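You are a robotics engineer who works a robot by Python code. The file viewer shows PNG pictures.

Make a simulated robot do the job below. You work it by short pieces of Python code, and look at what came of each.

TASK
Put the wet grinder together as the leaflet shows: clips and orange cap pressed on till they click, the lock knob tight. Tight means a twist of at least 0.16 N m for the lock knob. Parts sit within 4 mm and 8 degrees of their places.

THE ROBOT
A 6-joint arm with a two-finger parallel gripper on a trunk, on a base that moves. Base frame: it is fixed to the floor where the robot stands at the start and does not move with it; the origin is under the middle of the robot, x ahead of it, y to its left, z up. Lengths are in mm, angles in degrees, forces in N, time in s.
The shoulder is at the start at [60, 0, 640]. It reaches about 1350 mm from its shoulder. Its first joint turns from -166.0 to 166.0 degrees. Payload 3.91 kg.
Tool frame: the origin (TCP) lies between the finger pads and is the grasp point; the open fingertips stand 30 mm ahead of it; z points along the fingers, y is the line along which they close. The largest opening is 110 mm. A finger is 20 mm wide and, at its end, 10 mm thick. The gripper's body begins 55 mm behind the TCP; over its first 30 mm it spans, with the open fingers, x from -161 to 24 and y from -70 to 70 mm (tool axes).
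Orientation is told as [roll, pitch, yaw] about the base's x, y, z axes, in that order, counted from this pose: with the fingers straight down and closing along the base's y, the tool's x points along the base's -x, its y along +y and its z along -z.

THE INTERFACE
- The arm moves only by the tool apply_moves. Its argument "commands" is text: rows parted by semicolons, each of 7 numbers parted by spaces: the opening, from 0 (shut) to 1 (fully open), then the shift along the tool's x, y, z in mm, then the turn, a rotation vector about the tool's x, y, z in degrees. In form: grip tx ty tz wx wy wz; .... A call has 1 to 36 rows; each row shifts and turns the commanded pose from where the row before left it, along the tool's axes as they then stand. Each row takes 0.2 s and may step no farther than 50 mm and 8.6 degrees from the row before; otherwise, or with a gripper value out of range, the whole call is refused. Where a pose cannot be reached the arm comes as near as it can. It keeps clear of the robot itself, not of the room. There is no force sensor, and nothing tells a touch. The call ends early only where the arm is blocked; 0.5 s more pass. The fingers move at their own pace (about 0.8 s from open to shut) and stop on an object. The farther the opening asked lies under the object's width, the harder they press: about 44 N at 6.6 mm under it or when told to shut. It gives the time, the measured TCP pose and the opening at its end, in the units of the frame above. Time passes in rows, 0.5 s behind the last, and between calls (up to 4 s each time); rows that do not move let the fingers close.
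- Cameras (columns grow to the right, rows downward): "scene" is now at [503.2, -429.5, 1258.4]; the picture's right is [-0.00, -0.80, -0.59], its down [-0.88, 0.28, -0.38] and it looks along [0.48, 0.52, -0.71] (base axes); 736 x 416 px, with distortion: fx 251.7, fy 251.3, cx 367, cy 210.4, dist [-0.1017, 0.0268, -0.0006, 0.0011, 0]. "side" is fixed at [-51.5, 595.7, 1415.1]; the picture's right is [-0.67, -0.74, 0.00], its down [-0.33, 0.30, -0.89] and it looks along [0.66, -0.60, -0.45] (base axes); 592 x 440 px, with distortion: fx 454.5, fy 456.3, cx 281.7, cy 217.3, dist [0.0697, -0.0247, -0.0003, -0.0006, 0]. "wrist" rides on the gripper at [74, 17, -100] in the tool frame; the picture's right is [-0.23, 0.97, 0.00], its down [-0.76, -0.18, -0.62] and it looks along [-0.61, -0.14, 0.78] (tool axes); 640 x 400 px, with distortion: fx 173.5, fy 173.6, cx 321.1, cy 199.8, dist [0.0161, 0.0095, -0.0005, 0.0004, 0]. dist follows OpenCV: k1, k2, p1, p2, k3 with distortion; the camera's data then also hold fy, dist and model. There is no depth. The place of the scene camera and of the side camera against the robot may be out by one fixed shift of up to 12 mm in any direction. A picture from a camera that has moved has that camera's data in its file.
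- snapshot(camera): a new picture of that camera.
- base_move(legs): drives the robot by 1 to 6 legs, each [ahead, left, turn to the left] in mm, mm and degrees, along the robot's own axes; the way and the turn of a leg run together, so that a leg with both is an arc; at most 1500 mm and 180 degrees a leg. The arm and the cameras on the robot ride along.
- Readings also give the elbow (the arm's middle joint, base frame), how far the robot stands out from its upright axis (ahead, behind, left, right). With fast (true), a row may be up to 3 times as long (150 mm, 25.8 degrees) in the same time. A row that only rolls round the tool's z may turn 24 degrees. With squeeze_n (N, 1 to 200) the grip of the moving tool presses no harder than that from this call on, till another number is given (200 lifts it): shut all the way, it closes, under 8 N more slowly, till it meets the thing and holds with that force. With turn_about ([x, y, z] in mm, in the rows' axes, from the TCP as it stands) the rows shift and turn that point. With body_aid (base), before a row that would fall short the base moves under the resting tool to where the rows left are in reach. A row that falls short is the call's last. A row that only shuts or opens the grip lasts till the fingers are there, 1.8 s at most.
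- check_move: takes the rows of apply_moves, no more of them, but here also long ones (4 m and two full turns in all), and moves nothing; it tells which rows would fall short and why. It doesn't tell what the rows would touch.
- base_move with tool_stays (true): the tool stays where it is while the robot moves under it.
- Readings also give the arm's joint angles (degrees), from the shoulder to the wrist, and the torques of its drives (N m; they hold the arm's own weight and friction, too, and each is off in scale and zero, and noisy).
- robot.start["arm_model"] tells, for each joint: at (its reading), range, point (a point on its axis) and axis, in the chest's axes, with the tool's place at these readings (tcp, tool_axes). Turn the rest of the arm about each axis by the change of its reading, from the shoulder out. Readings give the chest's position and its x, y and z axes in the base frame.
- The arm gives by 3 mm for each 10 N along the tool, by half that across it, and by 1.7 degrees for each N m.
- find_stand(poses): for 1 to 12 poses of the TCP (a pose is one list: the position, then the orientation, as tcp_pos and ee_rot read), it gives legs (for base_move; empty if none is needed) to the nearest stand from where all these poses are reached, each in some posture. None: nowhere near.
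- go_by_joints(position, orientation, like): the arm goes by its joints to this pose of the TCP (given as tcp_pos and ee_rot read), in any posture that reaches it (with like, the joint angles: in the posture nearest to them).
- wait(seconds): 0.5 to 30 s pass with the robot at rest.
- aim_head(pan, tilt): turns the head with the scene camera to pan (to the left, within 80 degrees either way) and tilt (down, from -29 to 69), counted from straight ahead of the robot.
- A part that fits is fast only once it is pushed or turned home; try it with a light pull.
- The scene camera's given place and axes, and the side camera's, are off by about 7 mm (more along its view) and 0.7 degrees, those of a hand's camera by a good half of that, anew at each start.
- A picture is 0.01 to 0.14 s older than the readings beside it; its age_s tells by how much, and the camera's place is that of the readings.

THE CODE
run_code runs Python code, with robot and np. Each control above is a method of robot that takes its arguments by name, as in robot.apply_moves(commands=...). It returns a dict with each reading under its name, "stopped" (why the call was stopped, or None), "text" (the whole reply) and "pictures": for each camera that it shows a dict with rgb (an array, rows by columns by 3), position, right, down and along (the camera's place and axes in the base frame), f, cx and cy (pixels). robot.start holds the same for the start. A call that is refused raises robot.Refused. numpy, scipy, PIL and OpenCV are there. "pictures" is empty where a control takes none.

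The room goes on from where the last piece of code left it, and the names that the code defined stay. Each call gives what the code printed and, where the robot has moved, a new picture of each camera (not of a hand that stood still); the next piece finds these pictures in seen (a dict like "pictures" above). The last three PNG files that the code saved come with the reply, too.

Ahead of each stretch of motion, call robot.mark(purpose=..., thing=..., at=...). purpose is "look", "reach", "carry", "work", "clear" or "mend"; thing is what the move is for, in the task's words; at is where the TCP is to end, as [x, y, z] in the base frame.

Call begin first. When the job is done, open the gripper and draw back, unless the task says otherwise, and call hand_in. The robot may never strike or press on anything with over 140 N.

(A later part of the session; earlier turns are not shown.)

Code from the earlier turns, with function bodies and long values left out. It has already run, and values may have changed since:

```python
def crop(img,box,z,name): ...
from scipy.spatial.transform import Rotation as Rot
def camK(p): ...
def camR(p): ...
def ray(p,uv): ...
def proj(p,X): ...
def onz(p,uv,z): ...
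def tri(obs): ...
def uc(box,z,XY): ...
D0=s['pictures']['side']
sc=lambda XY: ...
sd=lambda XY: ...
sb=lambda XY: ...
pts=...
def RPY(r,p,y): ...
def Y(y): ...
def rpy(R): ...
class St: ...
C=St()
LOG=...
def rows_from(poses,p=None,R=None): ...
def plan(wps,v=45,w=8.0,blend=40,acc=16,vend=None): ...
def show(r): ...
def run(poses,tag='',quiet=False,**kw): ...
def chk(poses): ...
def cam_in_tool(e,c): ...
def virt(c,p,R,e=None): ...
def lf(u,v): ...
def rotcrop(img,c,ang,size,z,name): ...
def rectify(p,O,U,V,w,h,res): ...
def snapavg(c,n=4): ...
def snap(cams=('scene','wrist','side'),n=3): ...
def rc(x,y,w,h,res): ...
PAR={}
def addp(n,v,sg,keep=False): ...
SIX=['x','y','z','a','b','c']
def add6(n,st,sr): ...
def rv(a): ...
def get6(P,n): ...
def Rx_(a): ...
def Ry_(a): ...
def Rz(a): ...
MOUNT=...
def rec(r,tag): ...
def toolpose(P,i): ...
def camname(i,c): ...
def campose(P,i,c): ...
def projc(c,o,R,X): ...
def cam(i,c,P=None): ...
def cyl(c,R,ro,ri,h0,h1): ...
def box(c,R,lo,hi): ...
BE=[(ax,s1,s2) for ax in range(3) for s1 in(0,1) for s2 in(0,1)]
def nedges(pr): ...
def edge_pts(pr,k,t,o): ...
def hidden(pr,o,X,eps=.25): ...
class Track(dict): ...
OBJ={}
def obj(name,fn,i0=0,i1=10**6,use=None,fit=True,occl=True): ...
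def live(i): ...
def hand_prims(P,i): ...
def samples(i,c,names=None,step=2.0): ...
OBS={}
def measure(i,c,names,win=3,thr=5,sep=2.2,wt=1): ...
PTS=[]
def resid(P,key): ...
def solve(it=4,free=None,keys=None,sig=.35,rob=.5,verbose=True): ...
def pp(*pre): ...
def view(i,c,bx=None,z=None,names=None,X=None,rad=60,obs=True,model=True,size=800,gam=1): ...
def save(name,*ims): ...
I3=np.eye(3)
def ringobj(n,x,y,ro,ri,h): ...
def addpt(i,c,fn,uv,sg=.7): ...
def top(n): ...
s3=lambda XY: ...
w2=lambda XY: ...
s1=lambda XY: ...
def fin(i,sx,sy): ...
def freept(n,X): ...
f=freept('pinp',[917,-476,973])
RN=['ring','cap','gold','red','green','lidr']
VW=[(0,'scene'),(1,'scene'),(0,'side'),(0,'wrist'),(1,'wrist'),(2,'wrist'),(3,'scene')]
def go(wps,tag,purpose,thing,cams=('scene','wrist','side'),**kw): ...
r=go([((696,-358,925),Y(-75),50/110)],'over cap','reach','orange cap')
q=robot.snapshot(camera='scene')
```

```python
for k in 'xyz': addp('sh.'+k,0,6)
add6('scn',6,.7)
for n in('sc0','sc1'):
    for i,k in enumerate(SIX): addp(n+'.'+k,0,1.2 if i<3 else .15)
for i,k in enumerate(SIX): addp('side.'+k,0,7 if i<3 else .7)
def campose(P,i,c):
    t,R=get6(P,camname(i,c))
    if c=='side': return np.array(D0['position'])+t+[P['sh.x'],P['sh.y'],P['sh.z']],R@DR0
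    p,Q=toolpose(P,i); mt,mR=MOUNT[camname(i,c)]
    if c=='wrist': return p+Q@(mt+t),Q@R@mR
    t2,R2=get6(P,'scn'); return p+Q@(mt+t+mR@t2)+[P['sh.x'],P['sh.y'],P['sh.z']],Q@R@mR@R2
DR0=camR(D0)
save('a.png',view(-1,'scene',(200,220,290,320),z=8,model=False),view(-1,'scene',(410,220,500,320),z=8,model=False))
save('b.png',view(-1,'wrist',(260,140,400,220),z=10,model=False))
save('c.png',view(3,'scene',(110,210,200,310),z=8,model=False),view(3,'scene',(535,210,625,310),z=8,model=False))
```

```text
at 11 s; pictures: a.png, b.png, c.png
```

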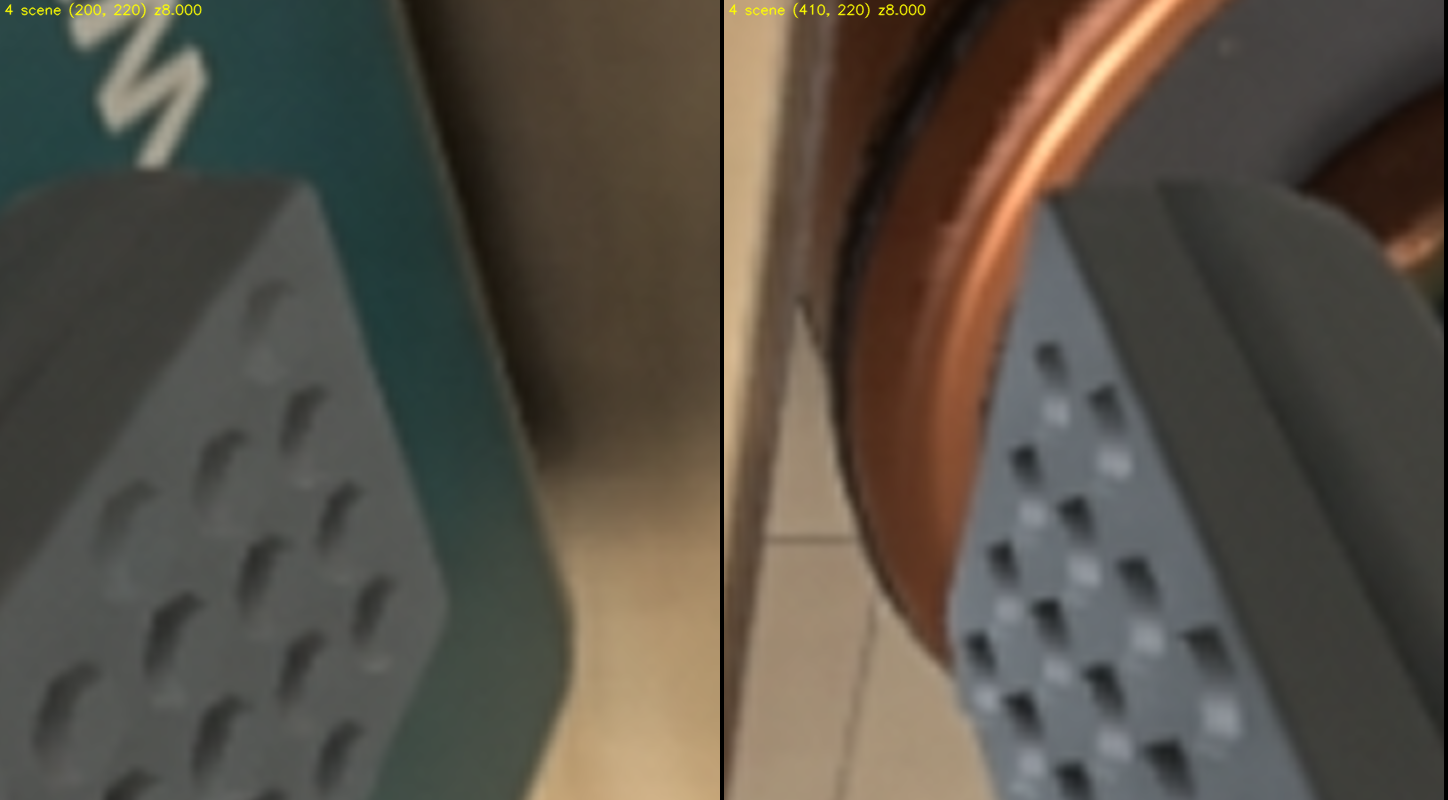

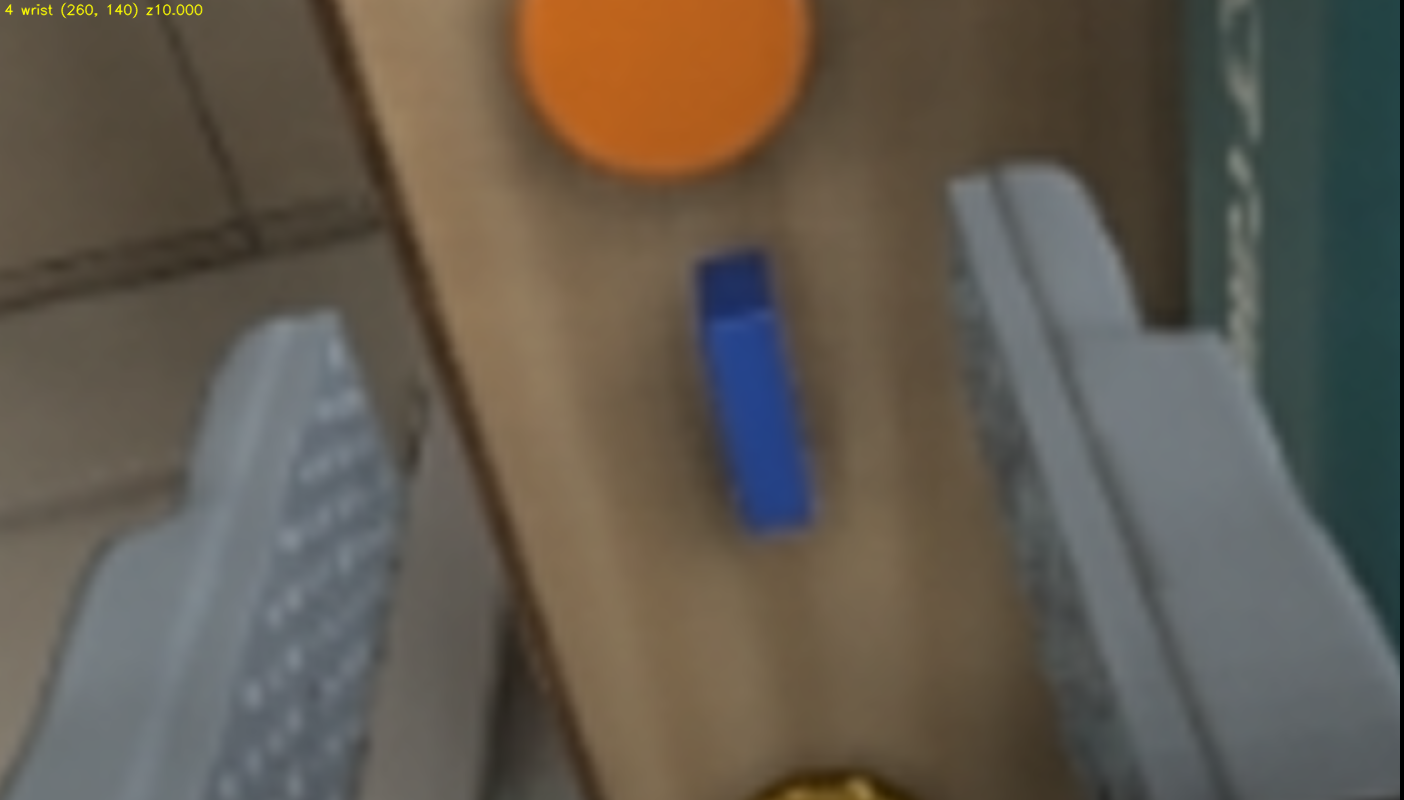

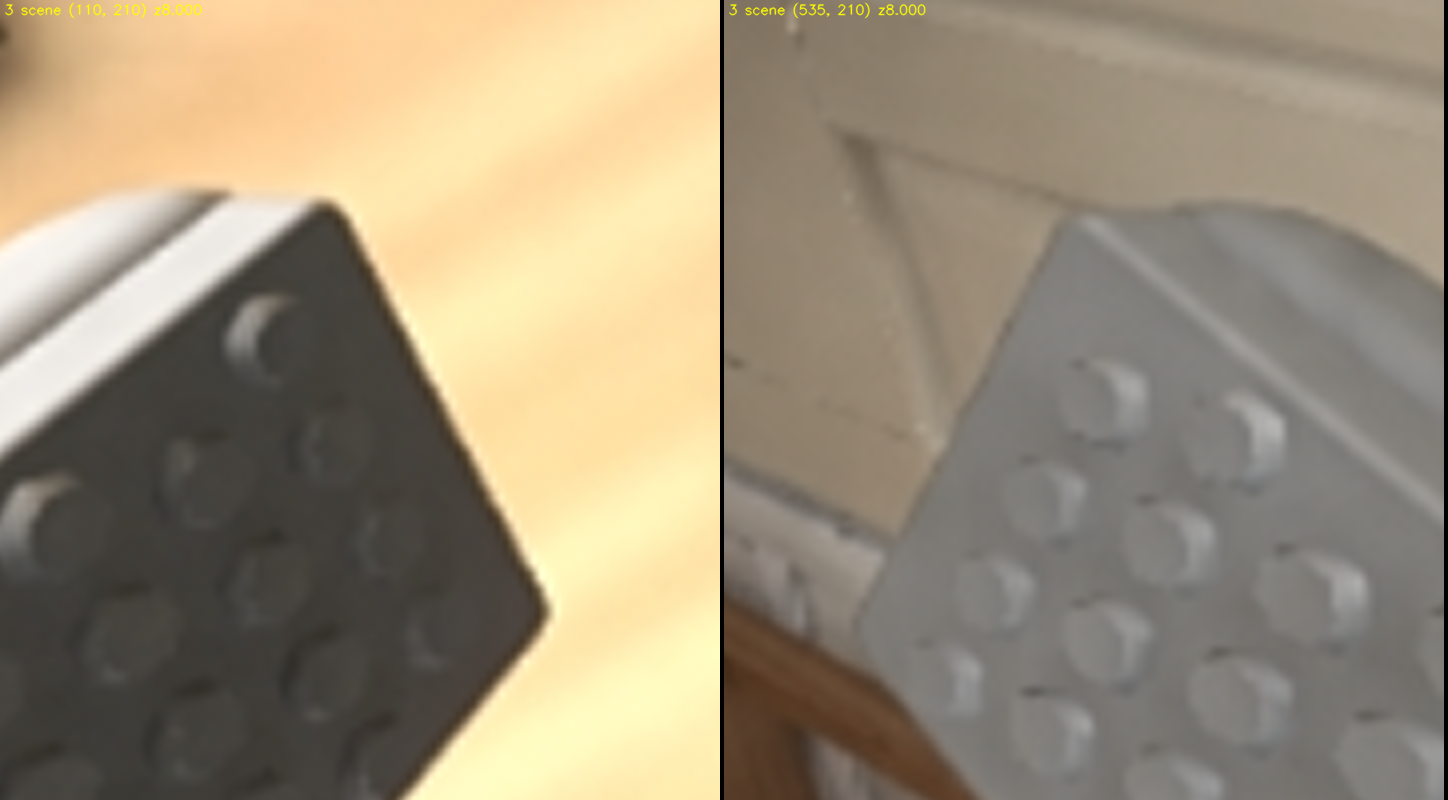

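```python
addp('fin.w',9.4,.7);addp('fin.o',0,.6);addp('fin.z',30,.3)
def wpar(i):
    n=LOG[i]['pose']+'.w'; addp(n,0,.25,keep=True); return n
def halfw(P,i): return LOG[i]['r']['gripper_width']/2+P['fin.o']+P[wpar(i)]
def pads(P,i):
    p,R=toolpose(P,i); w=halfw(P,i); f=P['fin.w']; z=P['fin.z']
    return [box(p,R,[-f,w,-5],[f,w+3,z]),box(p,R,[-f,-w-3,-5],[f,-w,z])]
def padsuse(j,k):
    ax,s1,s2=BE[k]
    return (ax==0 and s1==j and s2==1) or (ax==2 and s2==j)
obj('pads',pads,use=padsuse,i0=2)
def hand_prims(P,i):
    p,R=toolpose(P,i); w=LOG[i]['r']['gripper_width']/2
    return [box(p,R,[-10.6,w-.6,-55],[10.6,w+11,30.8]),box(p,R,[-10.6,-w-11,-55],[10.6,-w+.6,30.8]),box(p,R,[-11,w,-55],[11,w+17,8]),box(p,R,[-11,-w-17,-55],[11,-w,8]),box(p,R,[-24,-73,-90],[24,73,-53])]
_samples=samples
def samples(i,c,names=None,step=2.0):
    global hand_prims
    names=list(names or live(i)); out=[]
    if 'pads' in names:
        names.remove('pads'); hp=hand_prims; hand_prims=lambda P,i:hp(P,i)[4:]
        try: out=_samples(i,c,['pads'],step*2)
        finally: hand_prims=hp
    return out+(_samples(i,c,names,step) if names else [])
def fin(i,sx,sy):
    def f(P):
        p,R=toolpose(P,i); return p+R@np.array([sx*P['fin.w'],sy*halfw(P,i),P['fin.z']])
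    return f
PTS[:]=[x for x in PTS if 'fin' not in x[2].__qualname__]
NP0=len(PTS)
for i,c,b,z,L in [(3,'scene',(110,210),8,[(-1,1,335,198),(1,1,553,612)]),(3,'scene',(535,210),8,[(-1,-1,1072-724,210),(1,-1,856-724,626)]),(4,'scene',(200,220),8,[(-1,1,309,180),(1,1,449,605)]),(4,'scene',(410,220),8,[(-1,-1,1039-724,192),(1,-1,946-724,608)]),
   (4,'wrist',(260,140),10,[(1,-1,335,311),(-1,-1,402,480),(1,1,947,181)]),(2,'wrist',(160,0),4,[(-1,1,934,688),(1,1,934,605),(-1,-1,438,781),(1,-1,402,714)])]:
    for sx,sy,X,Y_ in L: addpt(i,c,fin(i,sx,sy),uc(b,z,(X,Y_)),.4)
NP1=len(PTS)
w24=lambda XY:uc((0,0),2.4,XY)
for n,a,b in [('ring',(743,607),(773,144)),('cap',(774,384),(783,345)),('gold',None,(822,540)),('red',(795,853),None)]:
    if a: addpt(4,'scene',top(n),s3(a),1)
    if b: addpt(4,'wrist',top(n),w24(b),1)
solve(6,keys=[('pt',a) for a in range(len(PTS))]); pp('board','wrist','scn','sh','sc0','sc1','side','e0','e1','e2','e4','fin','ring','cap')
OBS.clear()
def remeasure(views,names,wins=(3,2,1.5),**kw):
    for win in wins:
        for i,c in views: measure(i,c,names,win,wt=(.3 if (i<2 and i>=0) or c=='side' else 1))
        solve(2,**kw)
VW=[(0,'scene'),(1,'scene'),(0,'side'),(2,'wrist'),(3,'scene'),(4,'scene'),(4,'wrist')]
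remeasure(VW,RN+['pads'])
pp('board','wrist','scn','sh','sc0','sc1','side','e0','e1','e2','e4','fin',*RN)
save('a.png',view(-1,'scene',(160,100,560,416),z=3.5)); save('b.png',view(-1,'wrist',(240,0,420,260),z=4))
```

```text
board z=810.86(1.53)
wrist x=1.37(0.97) y=-1.98(0.60) z=1.57(0.84) a=0.68(0.19) b=0.06(0.32) c=-0.12(0.15)
scn x=3.76(1.37) y=0.71(1.68) z=2.40(2.23) a=0.21(0.21) b=-0.01(0.21) c=-0.13(0.14)
sh x=-3.16(0.97) y=3.28(0.16) z=-2.72(2.43)
sc0 x=-0.14(1.12) y=-0.15(1.11) z=0.05(1.15) a=0.02(0.14) b=-0.01(0.14) c=0.05(0.14)
sc1 x=0.19(1.10) y=0.00(1.14) z=-0.02(1.11) a=-0.04(0.14) b=0.02(0.14) c=-0.01(0.13)
side x=0.54(5.57) y=-1.53(4.61) z=0.26(5.91) a=-0.36(0.25) b=-0.09(0.36) c=-0.07(0.24)
e0 x=1.15(1.70) y=-0.28(1.73) z=-0.09(1.84) a=-0.04(0.16) b=-0.03(0.17) c=-0.09(0.15)
e1 x=-0.09(0.94) y=-0.06(0.93) z=-0.02(0.96) a=0.01(0.16) b=0.03(0.17) c=-0.01(0.15)
e2 x=-0.05(0.80) y=0.26(0.90) z=-0.63(0.82) a=0.12(0.15) b=0.01(0.18) c=-0.00(0.14) w=0.13(0.21)
e4 x=0.12(0.70) y=0.05(0.72) z=0.37(0.72) a=-0.02(0.14) b=-0.02(0.15) c=0.03(0.14) w=-0.03(0.19)
fin w=9.40(0.08) o=0.60(0.29) z=29.99(0.30)
ring x=689.88(0.84) y=-283.26(0.89) ro=27.98(0.12) ri=9.52(0.13) h=10.97(1.31)
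cap x=697.84(0.82) y=-356.61(0.87) ro=16.76(0.11) ri=0.00(-1.00) h=14.55(1.34)
n 2270 median |r| 0.29 step 0.33
n 2244 median |r| 0.21 step 0.12
n 2229 median |r| 0.20 step 0.03
board z=811.08(0.77)
wrist x=2.12(0.37) y=-2.63(0.16) z=0.50(0.53) a=0.44(0.05) b=-0.02(0.10) c=-0.26(0.06)
scn x=3.97(1.17) y=0.87(1.45) z=1.68(2.04) a=0.24(0.14) b=-0.03(0.14) c=-0.21(0.13)
sh x=-3.04(0.84) y=3.14(0.09) z=-2.96(2.17)
sc0 x=-0.11(1.10) y=-0.26(1.08) z=0.08(1.13) a=-0.00(0.13) b=-0.00(0.14) c=0.02(0.13)
sc1 x=0.20(1.07) y=0.10(1.13) z=-0.01(1.08) a=-0.02(0.13) b=0.00(0.13) c=-0.02(0.13)
side x=-0.12(5.38) y=-1.01(4.26) z=1.43(5.73) a=-0.52(0.20) b=0.04(0.34) c=0.02(0.22)
e0 x=0.92(1.60) y=-0.78(1.59) z=-0.26(1.76) a=-0.02(0.15) b=-0.03(0.17) c=-0.06(0.14)
e1 x=-0.07(0.93) y=-0.05(0.91) z=-0.01(0.94) a=0.03(0.15) b=0.03(0.17) c=-0.00(0.14)
e2 x=-0.06(0.73) y=-0.08(0.85) z=-0.48(0.64) a=0.08(0.06) b=0.26(0.13) c=0.03(0.10) w=0.18(0.18)
e4 x=0.15(0.65) y=0.31(0.68) z=0.26(0.63) a=-0.10(0.08) b=0.14(0.11) c=-0.03(0.10) w=-0.04(0.18)
fin w=9.72(0.04) o=0.81(0.21) z=30.00(0.30)
ring x=689.67(0.64) y=-283.76(0.62) ro=27.79(0.10) ri=9.65(0.09) h=10.83(0.13)
cap x=697.44(0.67) y=-356.69(0.69) ro=16.56(0.08) ri=0.00(-1.00) h=16.41(0.17)
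gold x=735.23(0.83) y=-506.08(1.05) ro=18.03(0.19) ri=8.89(0.18) h=4.06(0.12)
red x=632.46(0.69) y=-120.78(0.72) ro=17.91(0.09) ri=9.66(0.09) h=5.52(0.18)
green x=654.52(0.80) y=42.69(1.03) ro=13.84(0.08) ri=9.07(0.07) h=16.89(0.28)
lidr x=804.39(0.81) y=-80.10(0.81) ro=29.29(0.15) ri=24.80(0.12) h=21.91(0.31)
at 11 s; pictures: a.png, b.png
```

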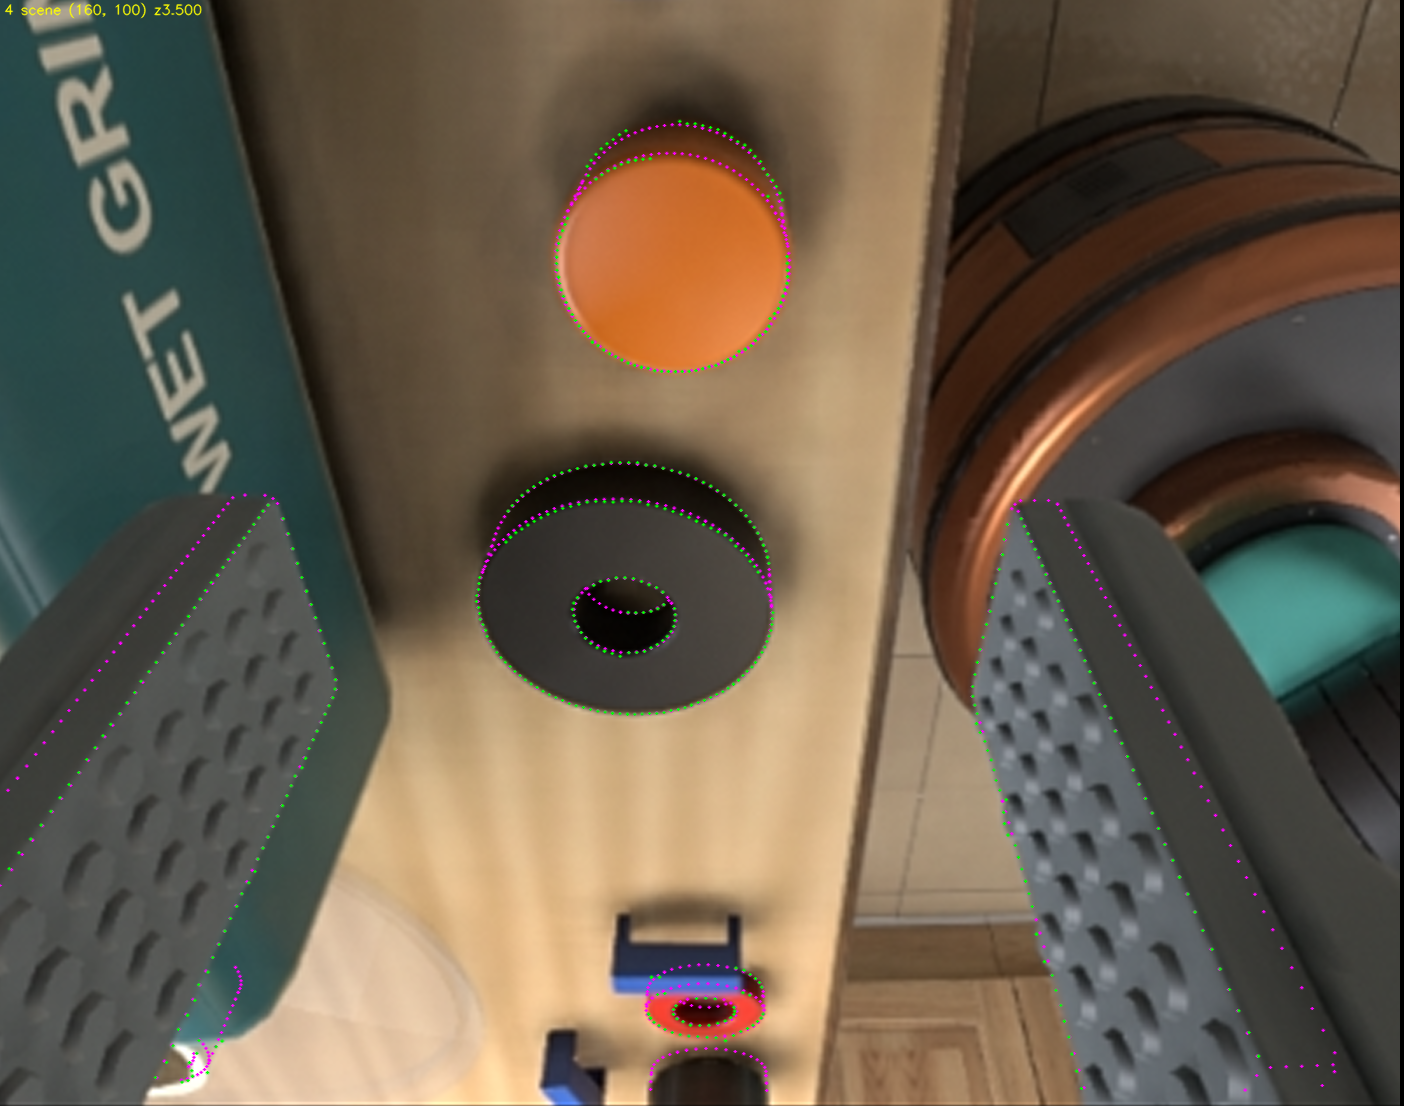

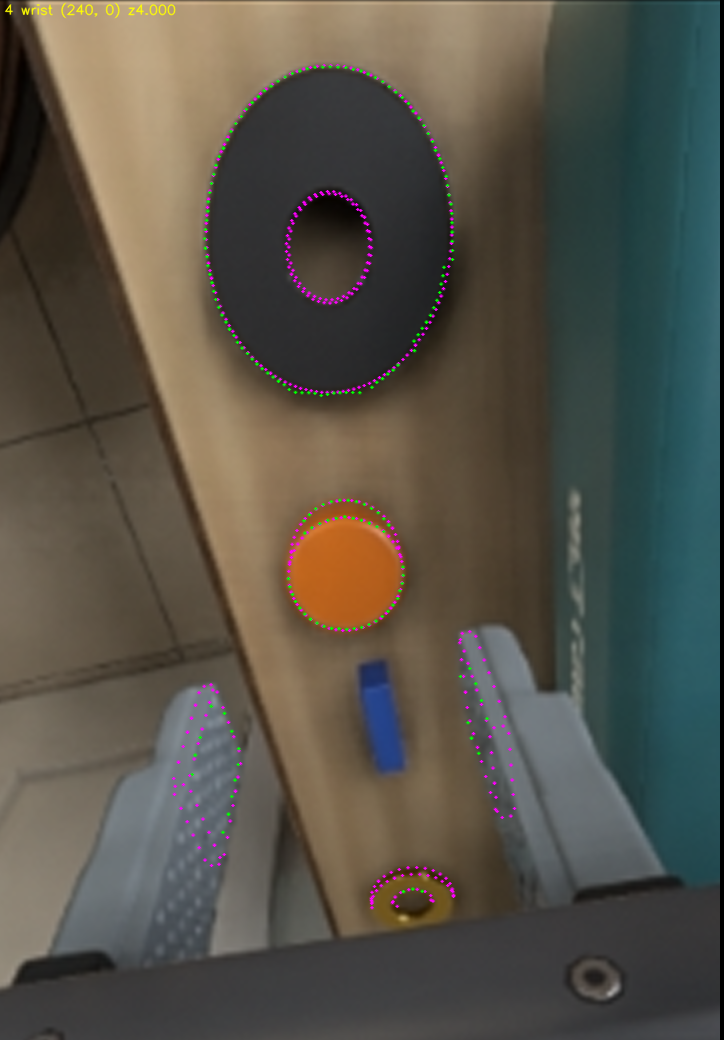

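```python
print('shaft base',tri([(cam(0,'scene'),(432,134)),(cam(1,'scene'),(408,206)),(cam(0,'side'),sd((557,335))),(cam(4,'wrist'),w24((1345,325)))]))
print('shaft top',tri([(cam(0,'scene'),(397,84)),(cam(1,'scene'),(359,166)),(cam(0,'side'),sd((559,93)))]))
print('pin',tri([(cam(0,'scene'),(496,41)),(cam(1,'scene'),(471,120)),(cam(0,'side'),sd((693,106)))]))
save('a.png',view(0,'scene',(370,5,590,225),z=6,model=False))
save('b.png',view(1,'scene',(345,70,565,295),z=6,model=False))
save('c.png',view(0,'side',(280,125,340,195),z=12,model=False),view(1,'scene',(350,155,420,220),z=12,model=False))
```

```text
shaft base (array([ 865.11, -322.41,  890.1 ]), array([2.95, 2.23, 0.98, 0.22]))
shaft top (array([ 866.44, -320.54, 1027.39]), array([1.09, 1.35, 0.3 ]))
pin (array([ 907.52, -474.09,  979.18]), array([0.68, 0.28, 0.95]))
at 11 s; pictures: a.png, b.png, c.png
```

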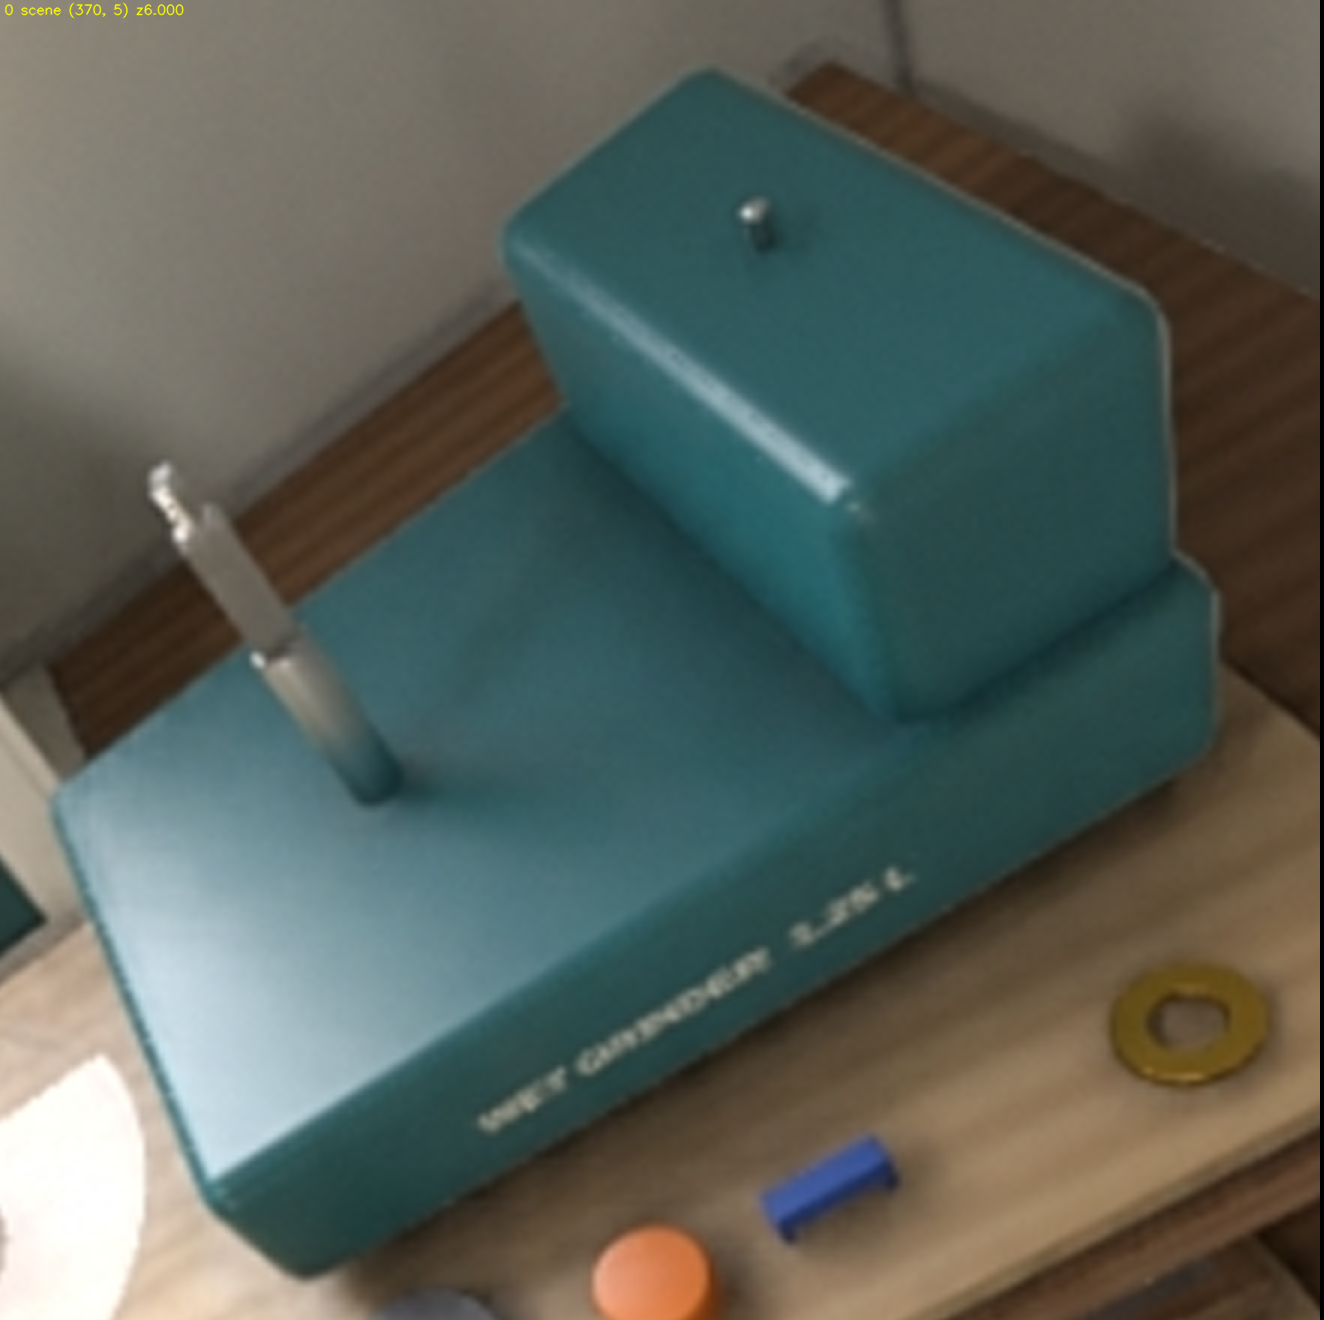

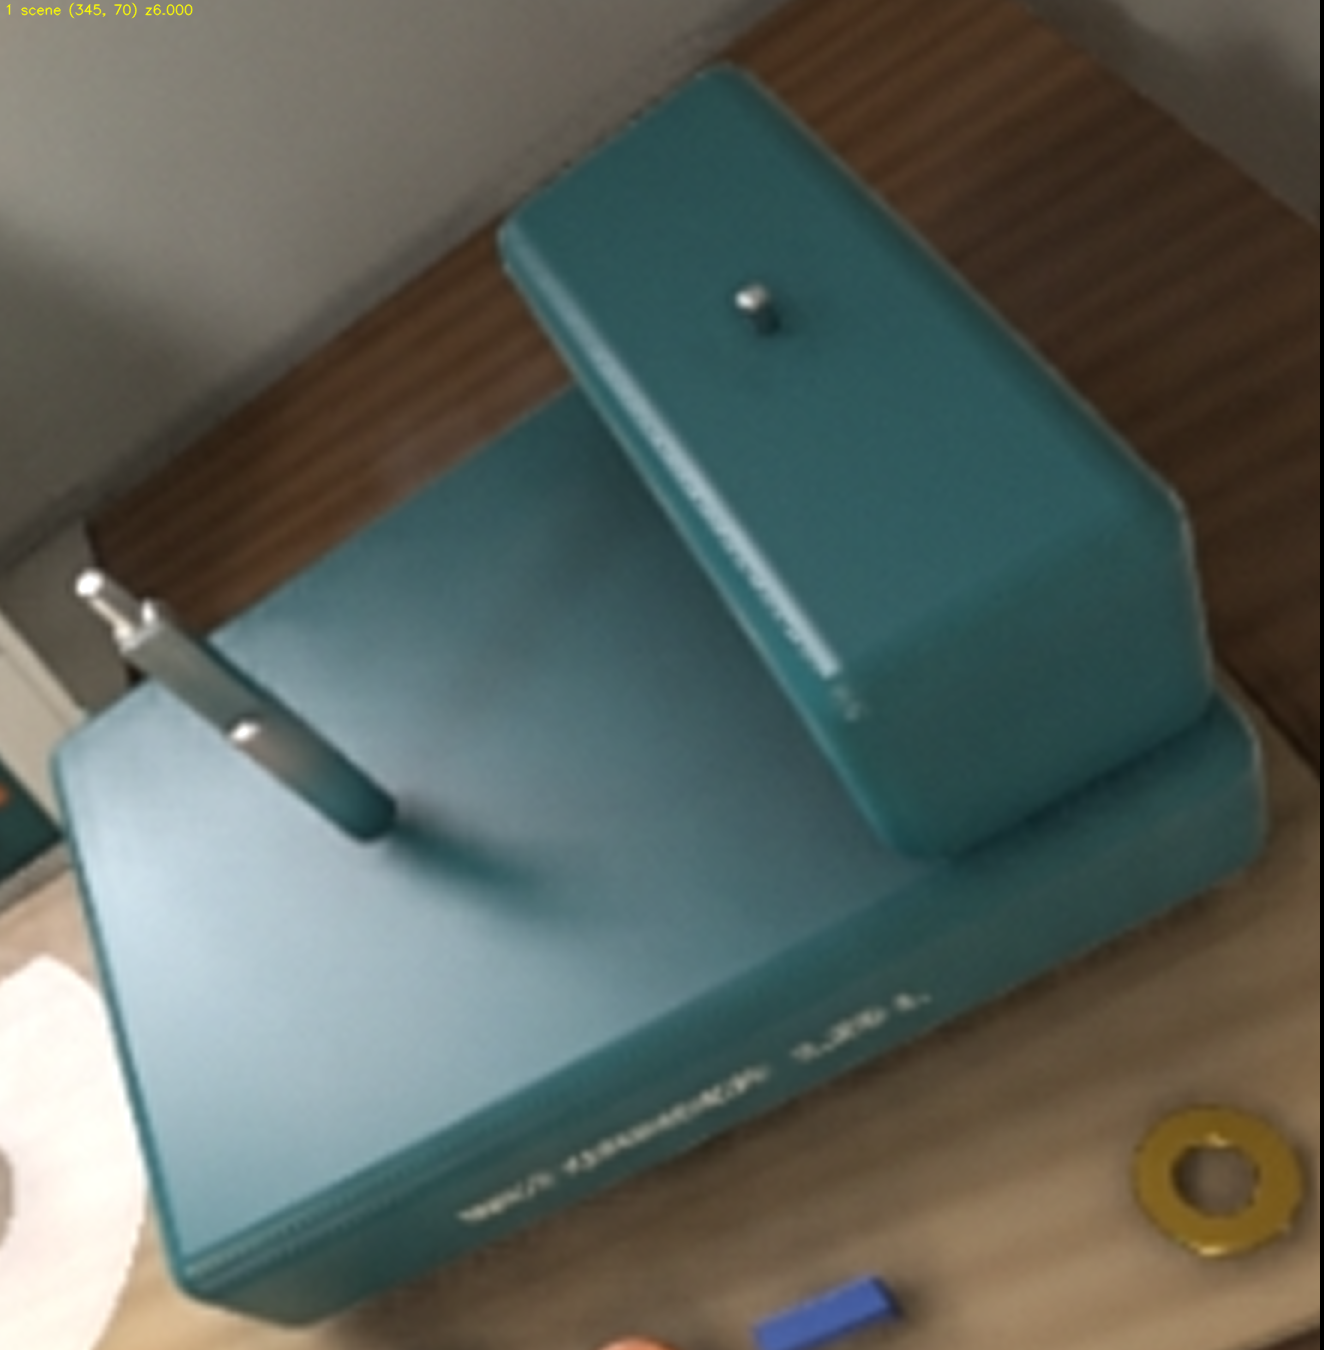

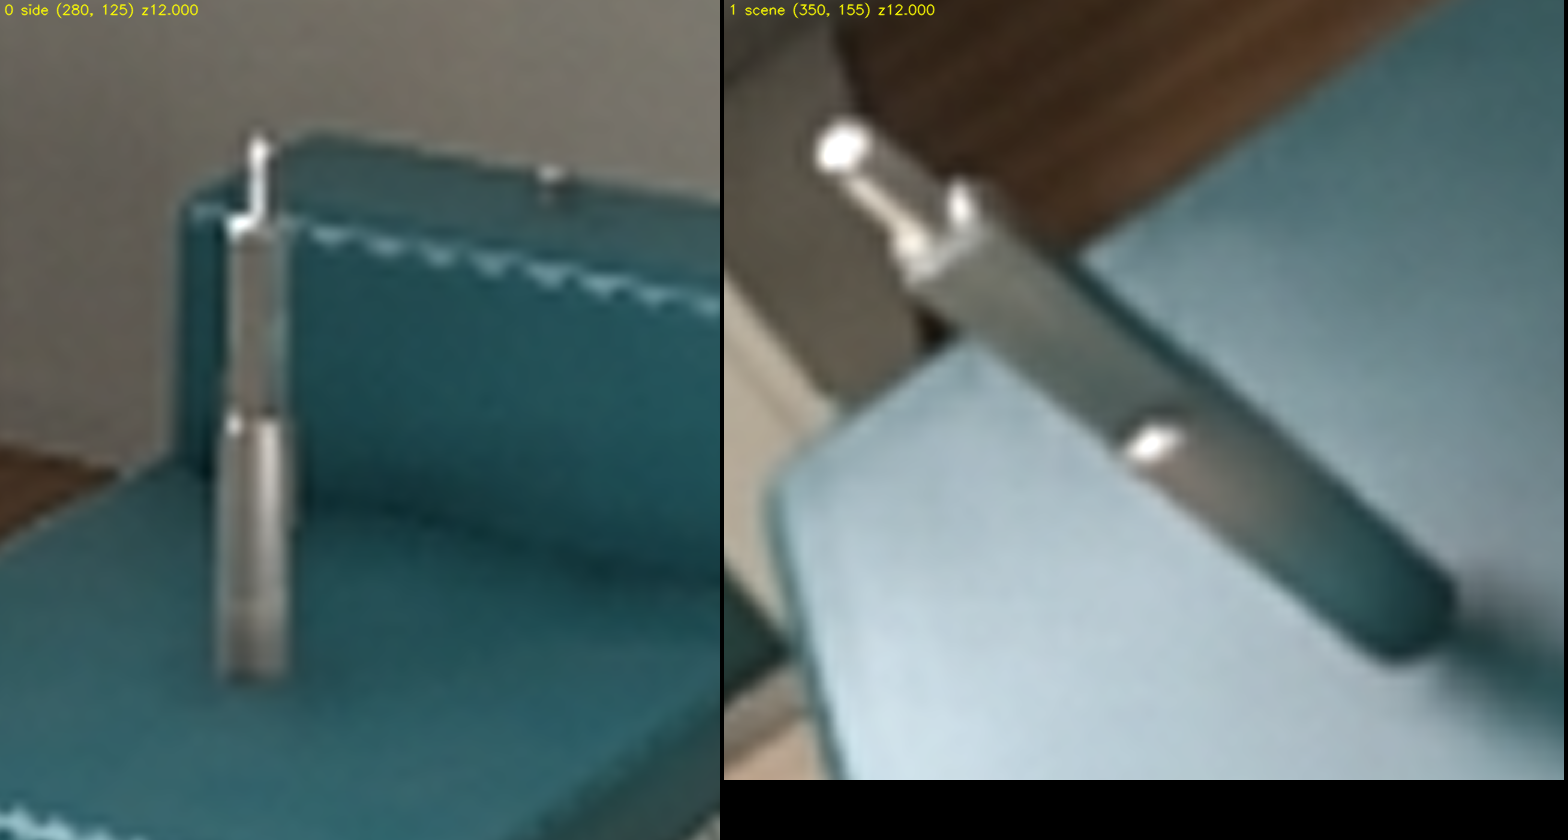

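```python
def addd(n,**kw):
    for k,(v,sg) in kw.items(): addp(n+'.'+k,v,sg)
addd('g',x=(866,4),y=(-321,4),yaw=(-74.8,2),ztop=(890,4),u0=(-108,6),u1=(200,6),hw=(110,5),zb=(822,4),h0=(122,6),h1=(196,6),hh=(100,6),zh=(969,4))
addd('s',r=(8,1),z1=(960,4),a=(7,1),b=(4,1),z2=(1008,4),rt=(3.5,.7),z3=(1028,4))
addd('pin',x=(907.5,3),y=(-474,3),r=(4,1),z=(979,3))
def gfr(P): return np.array([P['g.x'],P['g.y'],0]),Rz(P['g.yaw'])
def body(P,i):
    c,R=gfr(P); return [box(c,R,[P['g.u0'],-P['g.hw'],P['g.zb']],[P['g.u1'],P['g.hw'],P['g.ztop']]),box(c,R,[P['g.h0'],-P['g.hh'],P['g.ztop']-5],[P['g.h1'],P['g.hh'],P['g.zh']])]
def shaft(P,i):
    c,R=gfr(P); return [cyl(c,R,P['s.r'],0,P['g.ztop'],P['s.z1']),box(c,R,[-P['s.a'],-P['s.b'],P['s.z1']],[P['s.a'],P['s.b'],P['s.z2']]),cyl(c,R,P['s.rt'],0,P['s.z2'],P['s.z3'])]
obj('body',body);obj('shaft',shaft);obj('pin',lambda P,i:[cyl([P['pin.x'],P['pin.y'],0],I3,P['pin.r'],0,P['g.zh'],P['pin.z'])])
G=['body','shaft','pin']
save('a.png',view(0,'scene',(370,5,590,225),z=4,names=G),view(1,'scene',(345,70,565,295),z=4,names=G))
save('b.png',view(0,'side',(240,125,380,235),z=8,names=G))
save('c.png',view(4,'wrist',(340,0,640,300),z=3,names=G),view(4,'scene',(0,0,300,416),z=2,names=G))
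```

```text
at 11 s; pictures: a.png, b.png, c.png
```

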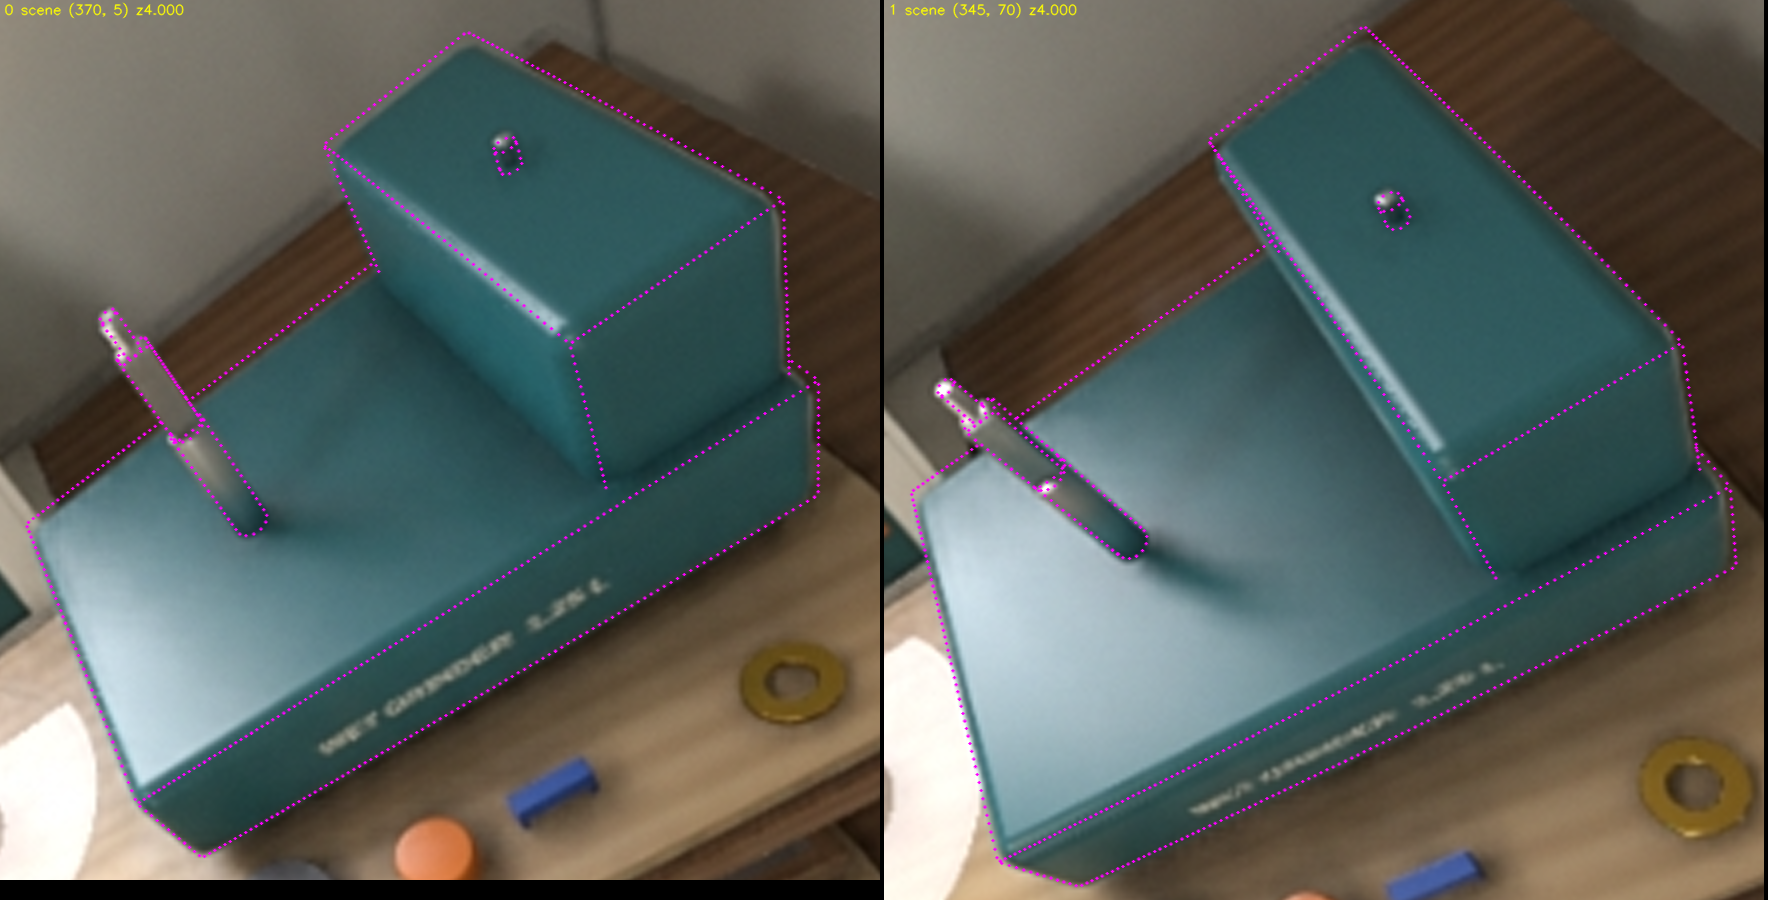

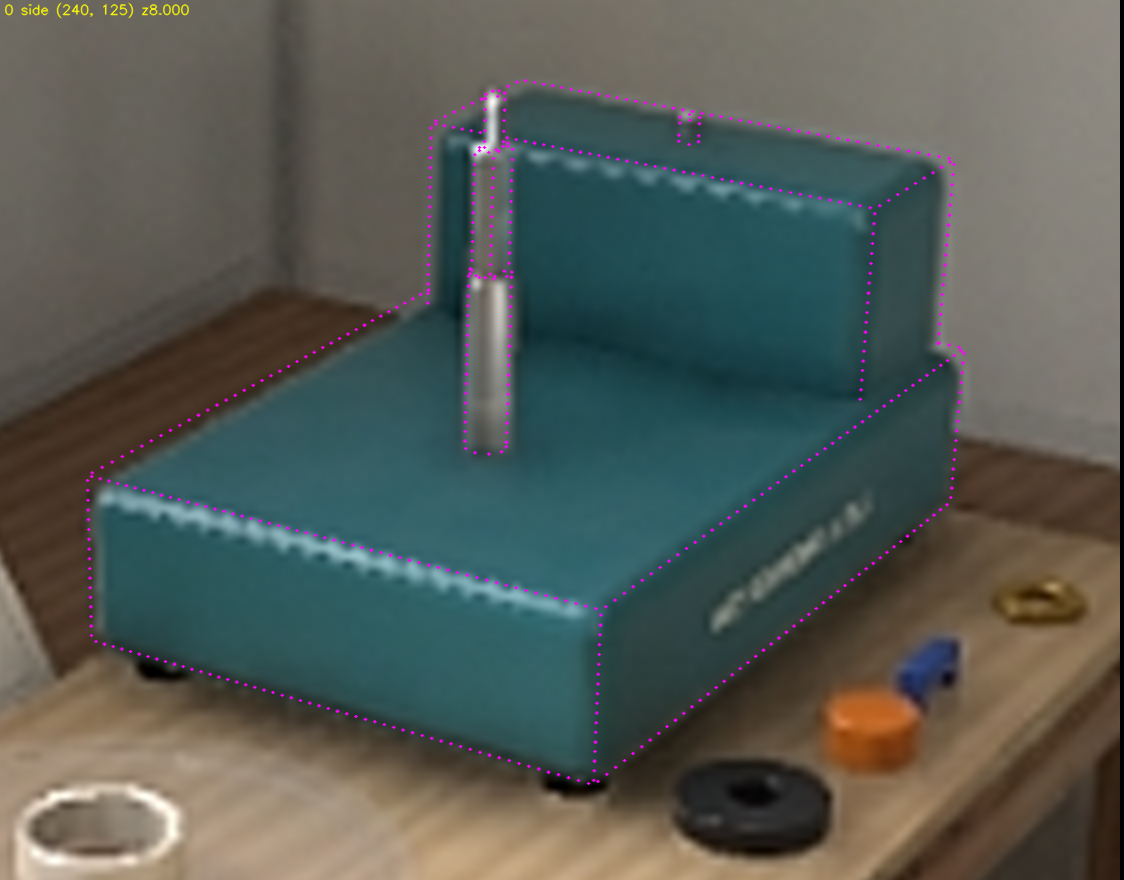

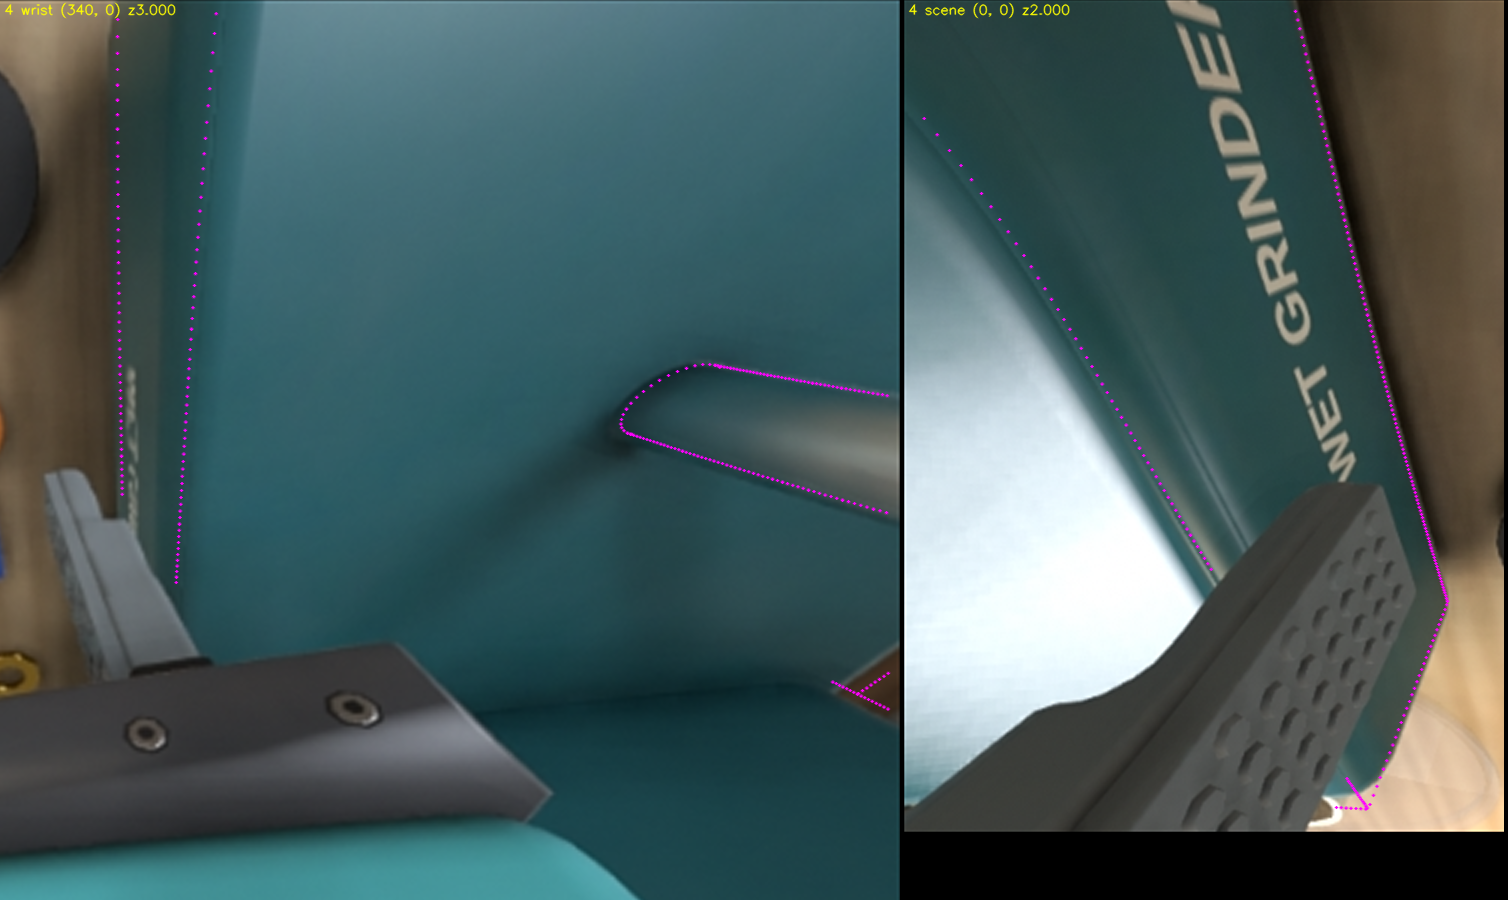

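```python
BZ=PAR['board.z']; gp=np.array([PAR['cap.x'],PAR['cap.y'],BZ+34.5])
r=go([(gp,Y(-75),46/110)],'at cap','reach','orange cap',v=30,acc=12,cams=None)
def grip(g,tag,cams=('scene','wrist'),**kw):
    r=run([(C.p,C.R,g)],tag,**kw)
    if cams: snap(cams)
    return r
r=grip(0,'cap gripped')
i_capg=len(LOG)-1
if 28<r['gripper_width']<36:
    r=go([(gp+[0,0,110],Y(-75),0),((800,-414,1068),Y(-75),0),((907.3,-474,1068),Y(-75),0)],'cap over pin','carry','orange cap',blend=50)
```

```text
[5] at cap rows 5 t 12.9 cmd [ 697.44 -356.69  845.58] [  0.   0. -75.] | err [1.06 2.49 2.42] [0.33 0.3  0.2 ] w 47.0 stop None
   q [29.7, 0.9, 0.0, 112.8, 0.1, 66.5, 45.2] tau [1.99, -25.1, -0.02, -24.33, 0.29, 0.09, 0.01]
[6] cap gripped rows 1 t 13.5 cmd [ 697.44 -356.69  845.58] [  0.   0. -75.] | err [0.96 2.39 2.02] [0.33 0.3  0.2 ] w 33.0 stop None
   q [29.7, 0.9, 0.0, 112.9, 0.1, 66.4, 45.3] tau [0.4, -24.39, 0.42, -23.91, 0.27, 0.29, 0.1]
[7] cap over pin rows 12 t 16.5 cmd [ 907.3 -474.  1068. ] [  0.   0. -75.] | err [-0.1  2.2  1.2] [0.33 0.3  0.2 ] w 33.0 stop None
   q [29.6, 23.1, 0.0, 60.1, 0.1, 96.9, 45.4] tau [0.7, -47.62, 1.08, -25.45, 0.36, 0.1, 0.2]
at 17 s; pictures: scene, wrist, side
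```

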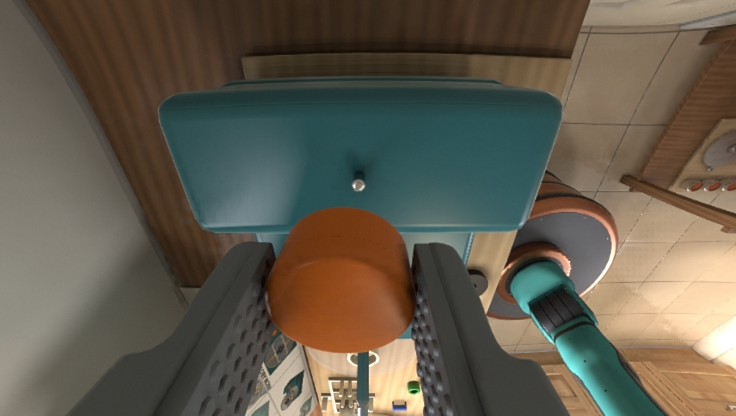

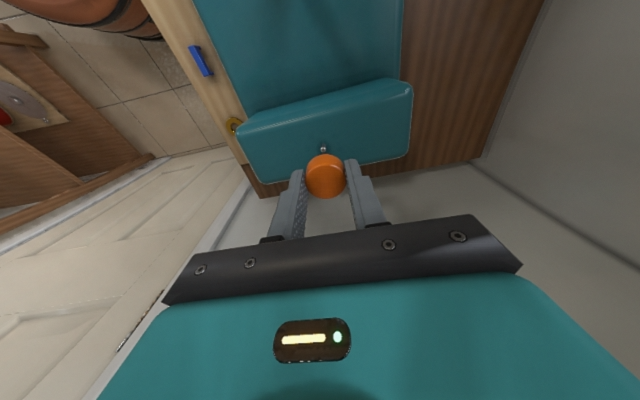

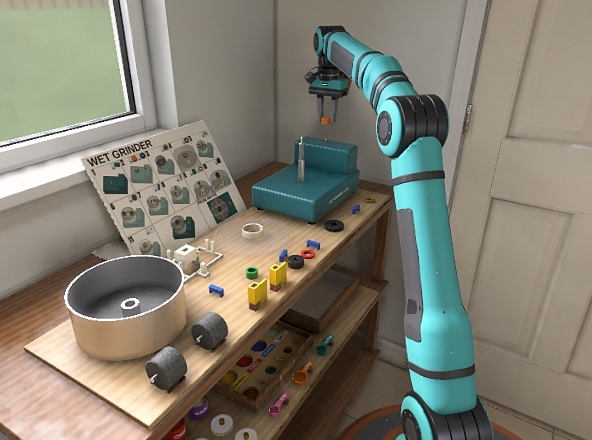

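```python
addp('W.a',0,.25);addp('W.b',0,.25);WP=np.array([750.,-250,900])
def toolpose(P,i):
    e=LOG[i]; t,R=get6(P,e['pose']); W=rv([P['W.a'],P['W.b'],0]); return WP+W@(e['p']-WP)+t,R@W@e['R']
def tocmd(p,R):
    W=rv([PAR['W.a'],PAR['W.b'],0]); return WP+W.T@(np.array(p,float)-WP),W.T@R
FL=np.diag([-1.,1,-1])
def heldpose(P,n,i):
    p,R=toolpose(P,i); return p+R@np.array([P[n+'.x'],P[n+'.y'],P[n+'.z']]),R@rv([P[n+'.a'],P[n+'.b'],0])@FL@Rz(P[n+'.c'])
def hold_init(n,i,X,yaw=None,st=1.0,sr=1.0):
    p,R=toolpose(PAR,i); t=R.T@(np.array(X)-p); M=R.T@FL.T  # object z is up at the grasp
    up=R.T@np.array([0,0,1.]); ax=np.cross([0,0,-1.],up); a=np.degrees(np.arcsin(np.linalg.norm(ax)))*ax/max(np.linalg.norm(ax),1e-9)
    c=0
    if yaw is not None:
        B=(R@rv(a)@FL).T@Rz(yaw); c=np.degrees(np.arctan2(B[1,0],B[0,0]))
    addd(n,x=(t[0],st),y=(0 if abs(t[1])<3 else t[1],st),z=(t[2],st),a=(a[0],sr),b=(a[1],sr),c=(c,0 if yaw is None else 2*sr))
def hold_ring(n,i):
    OBJ[n]['i1']=i-1; hold_init('h'+n,i,[PAR[n+'.x'],PAR[n+'.y'],PAR['board.z']])
    obj('h'+n,lambda P,k:[cyl(*heldpose(P,'h'+n,k),P[n+'.ro'],P[n+'.ri'],0,P[n+'.h'])],i0=i)
hold_ring('cap',6)
save('a.png',view(7,'scene',(250,150,430,360),z=4.5,names=['hcap','pin','pads']),view(7,'wrist',(280,130,370,215),z=8,names=['hcap','pin','pads']))
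save('b.png',view(7,'scene',(335,160,385,205),z=14,model=False),view(7,'wrist',(310,135,338,163),z=20,model=False))
save('c.png',view(6,'scene',z=2))
```

```text
at 17 s; pictures: a.png, b.png, c.png
```

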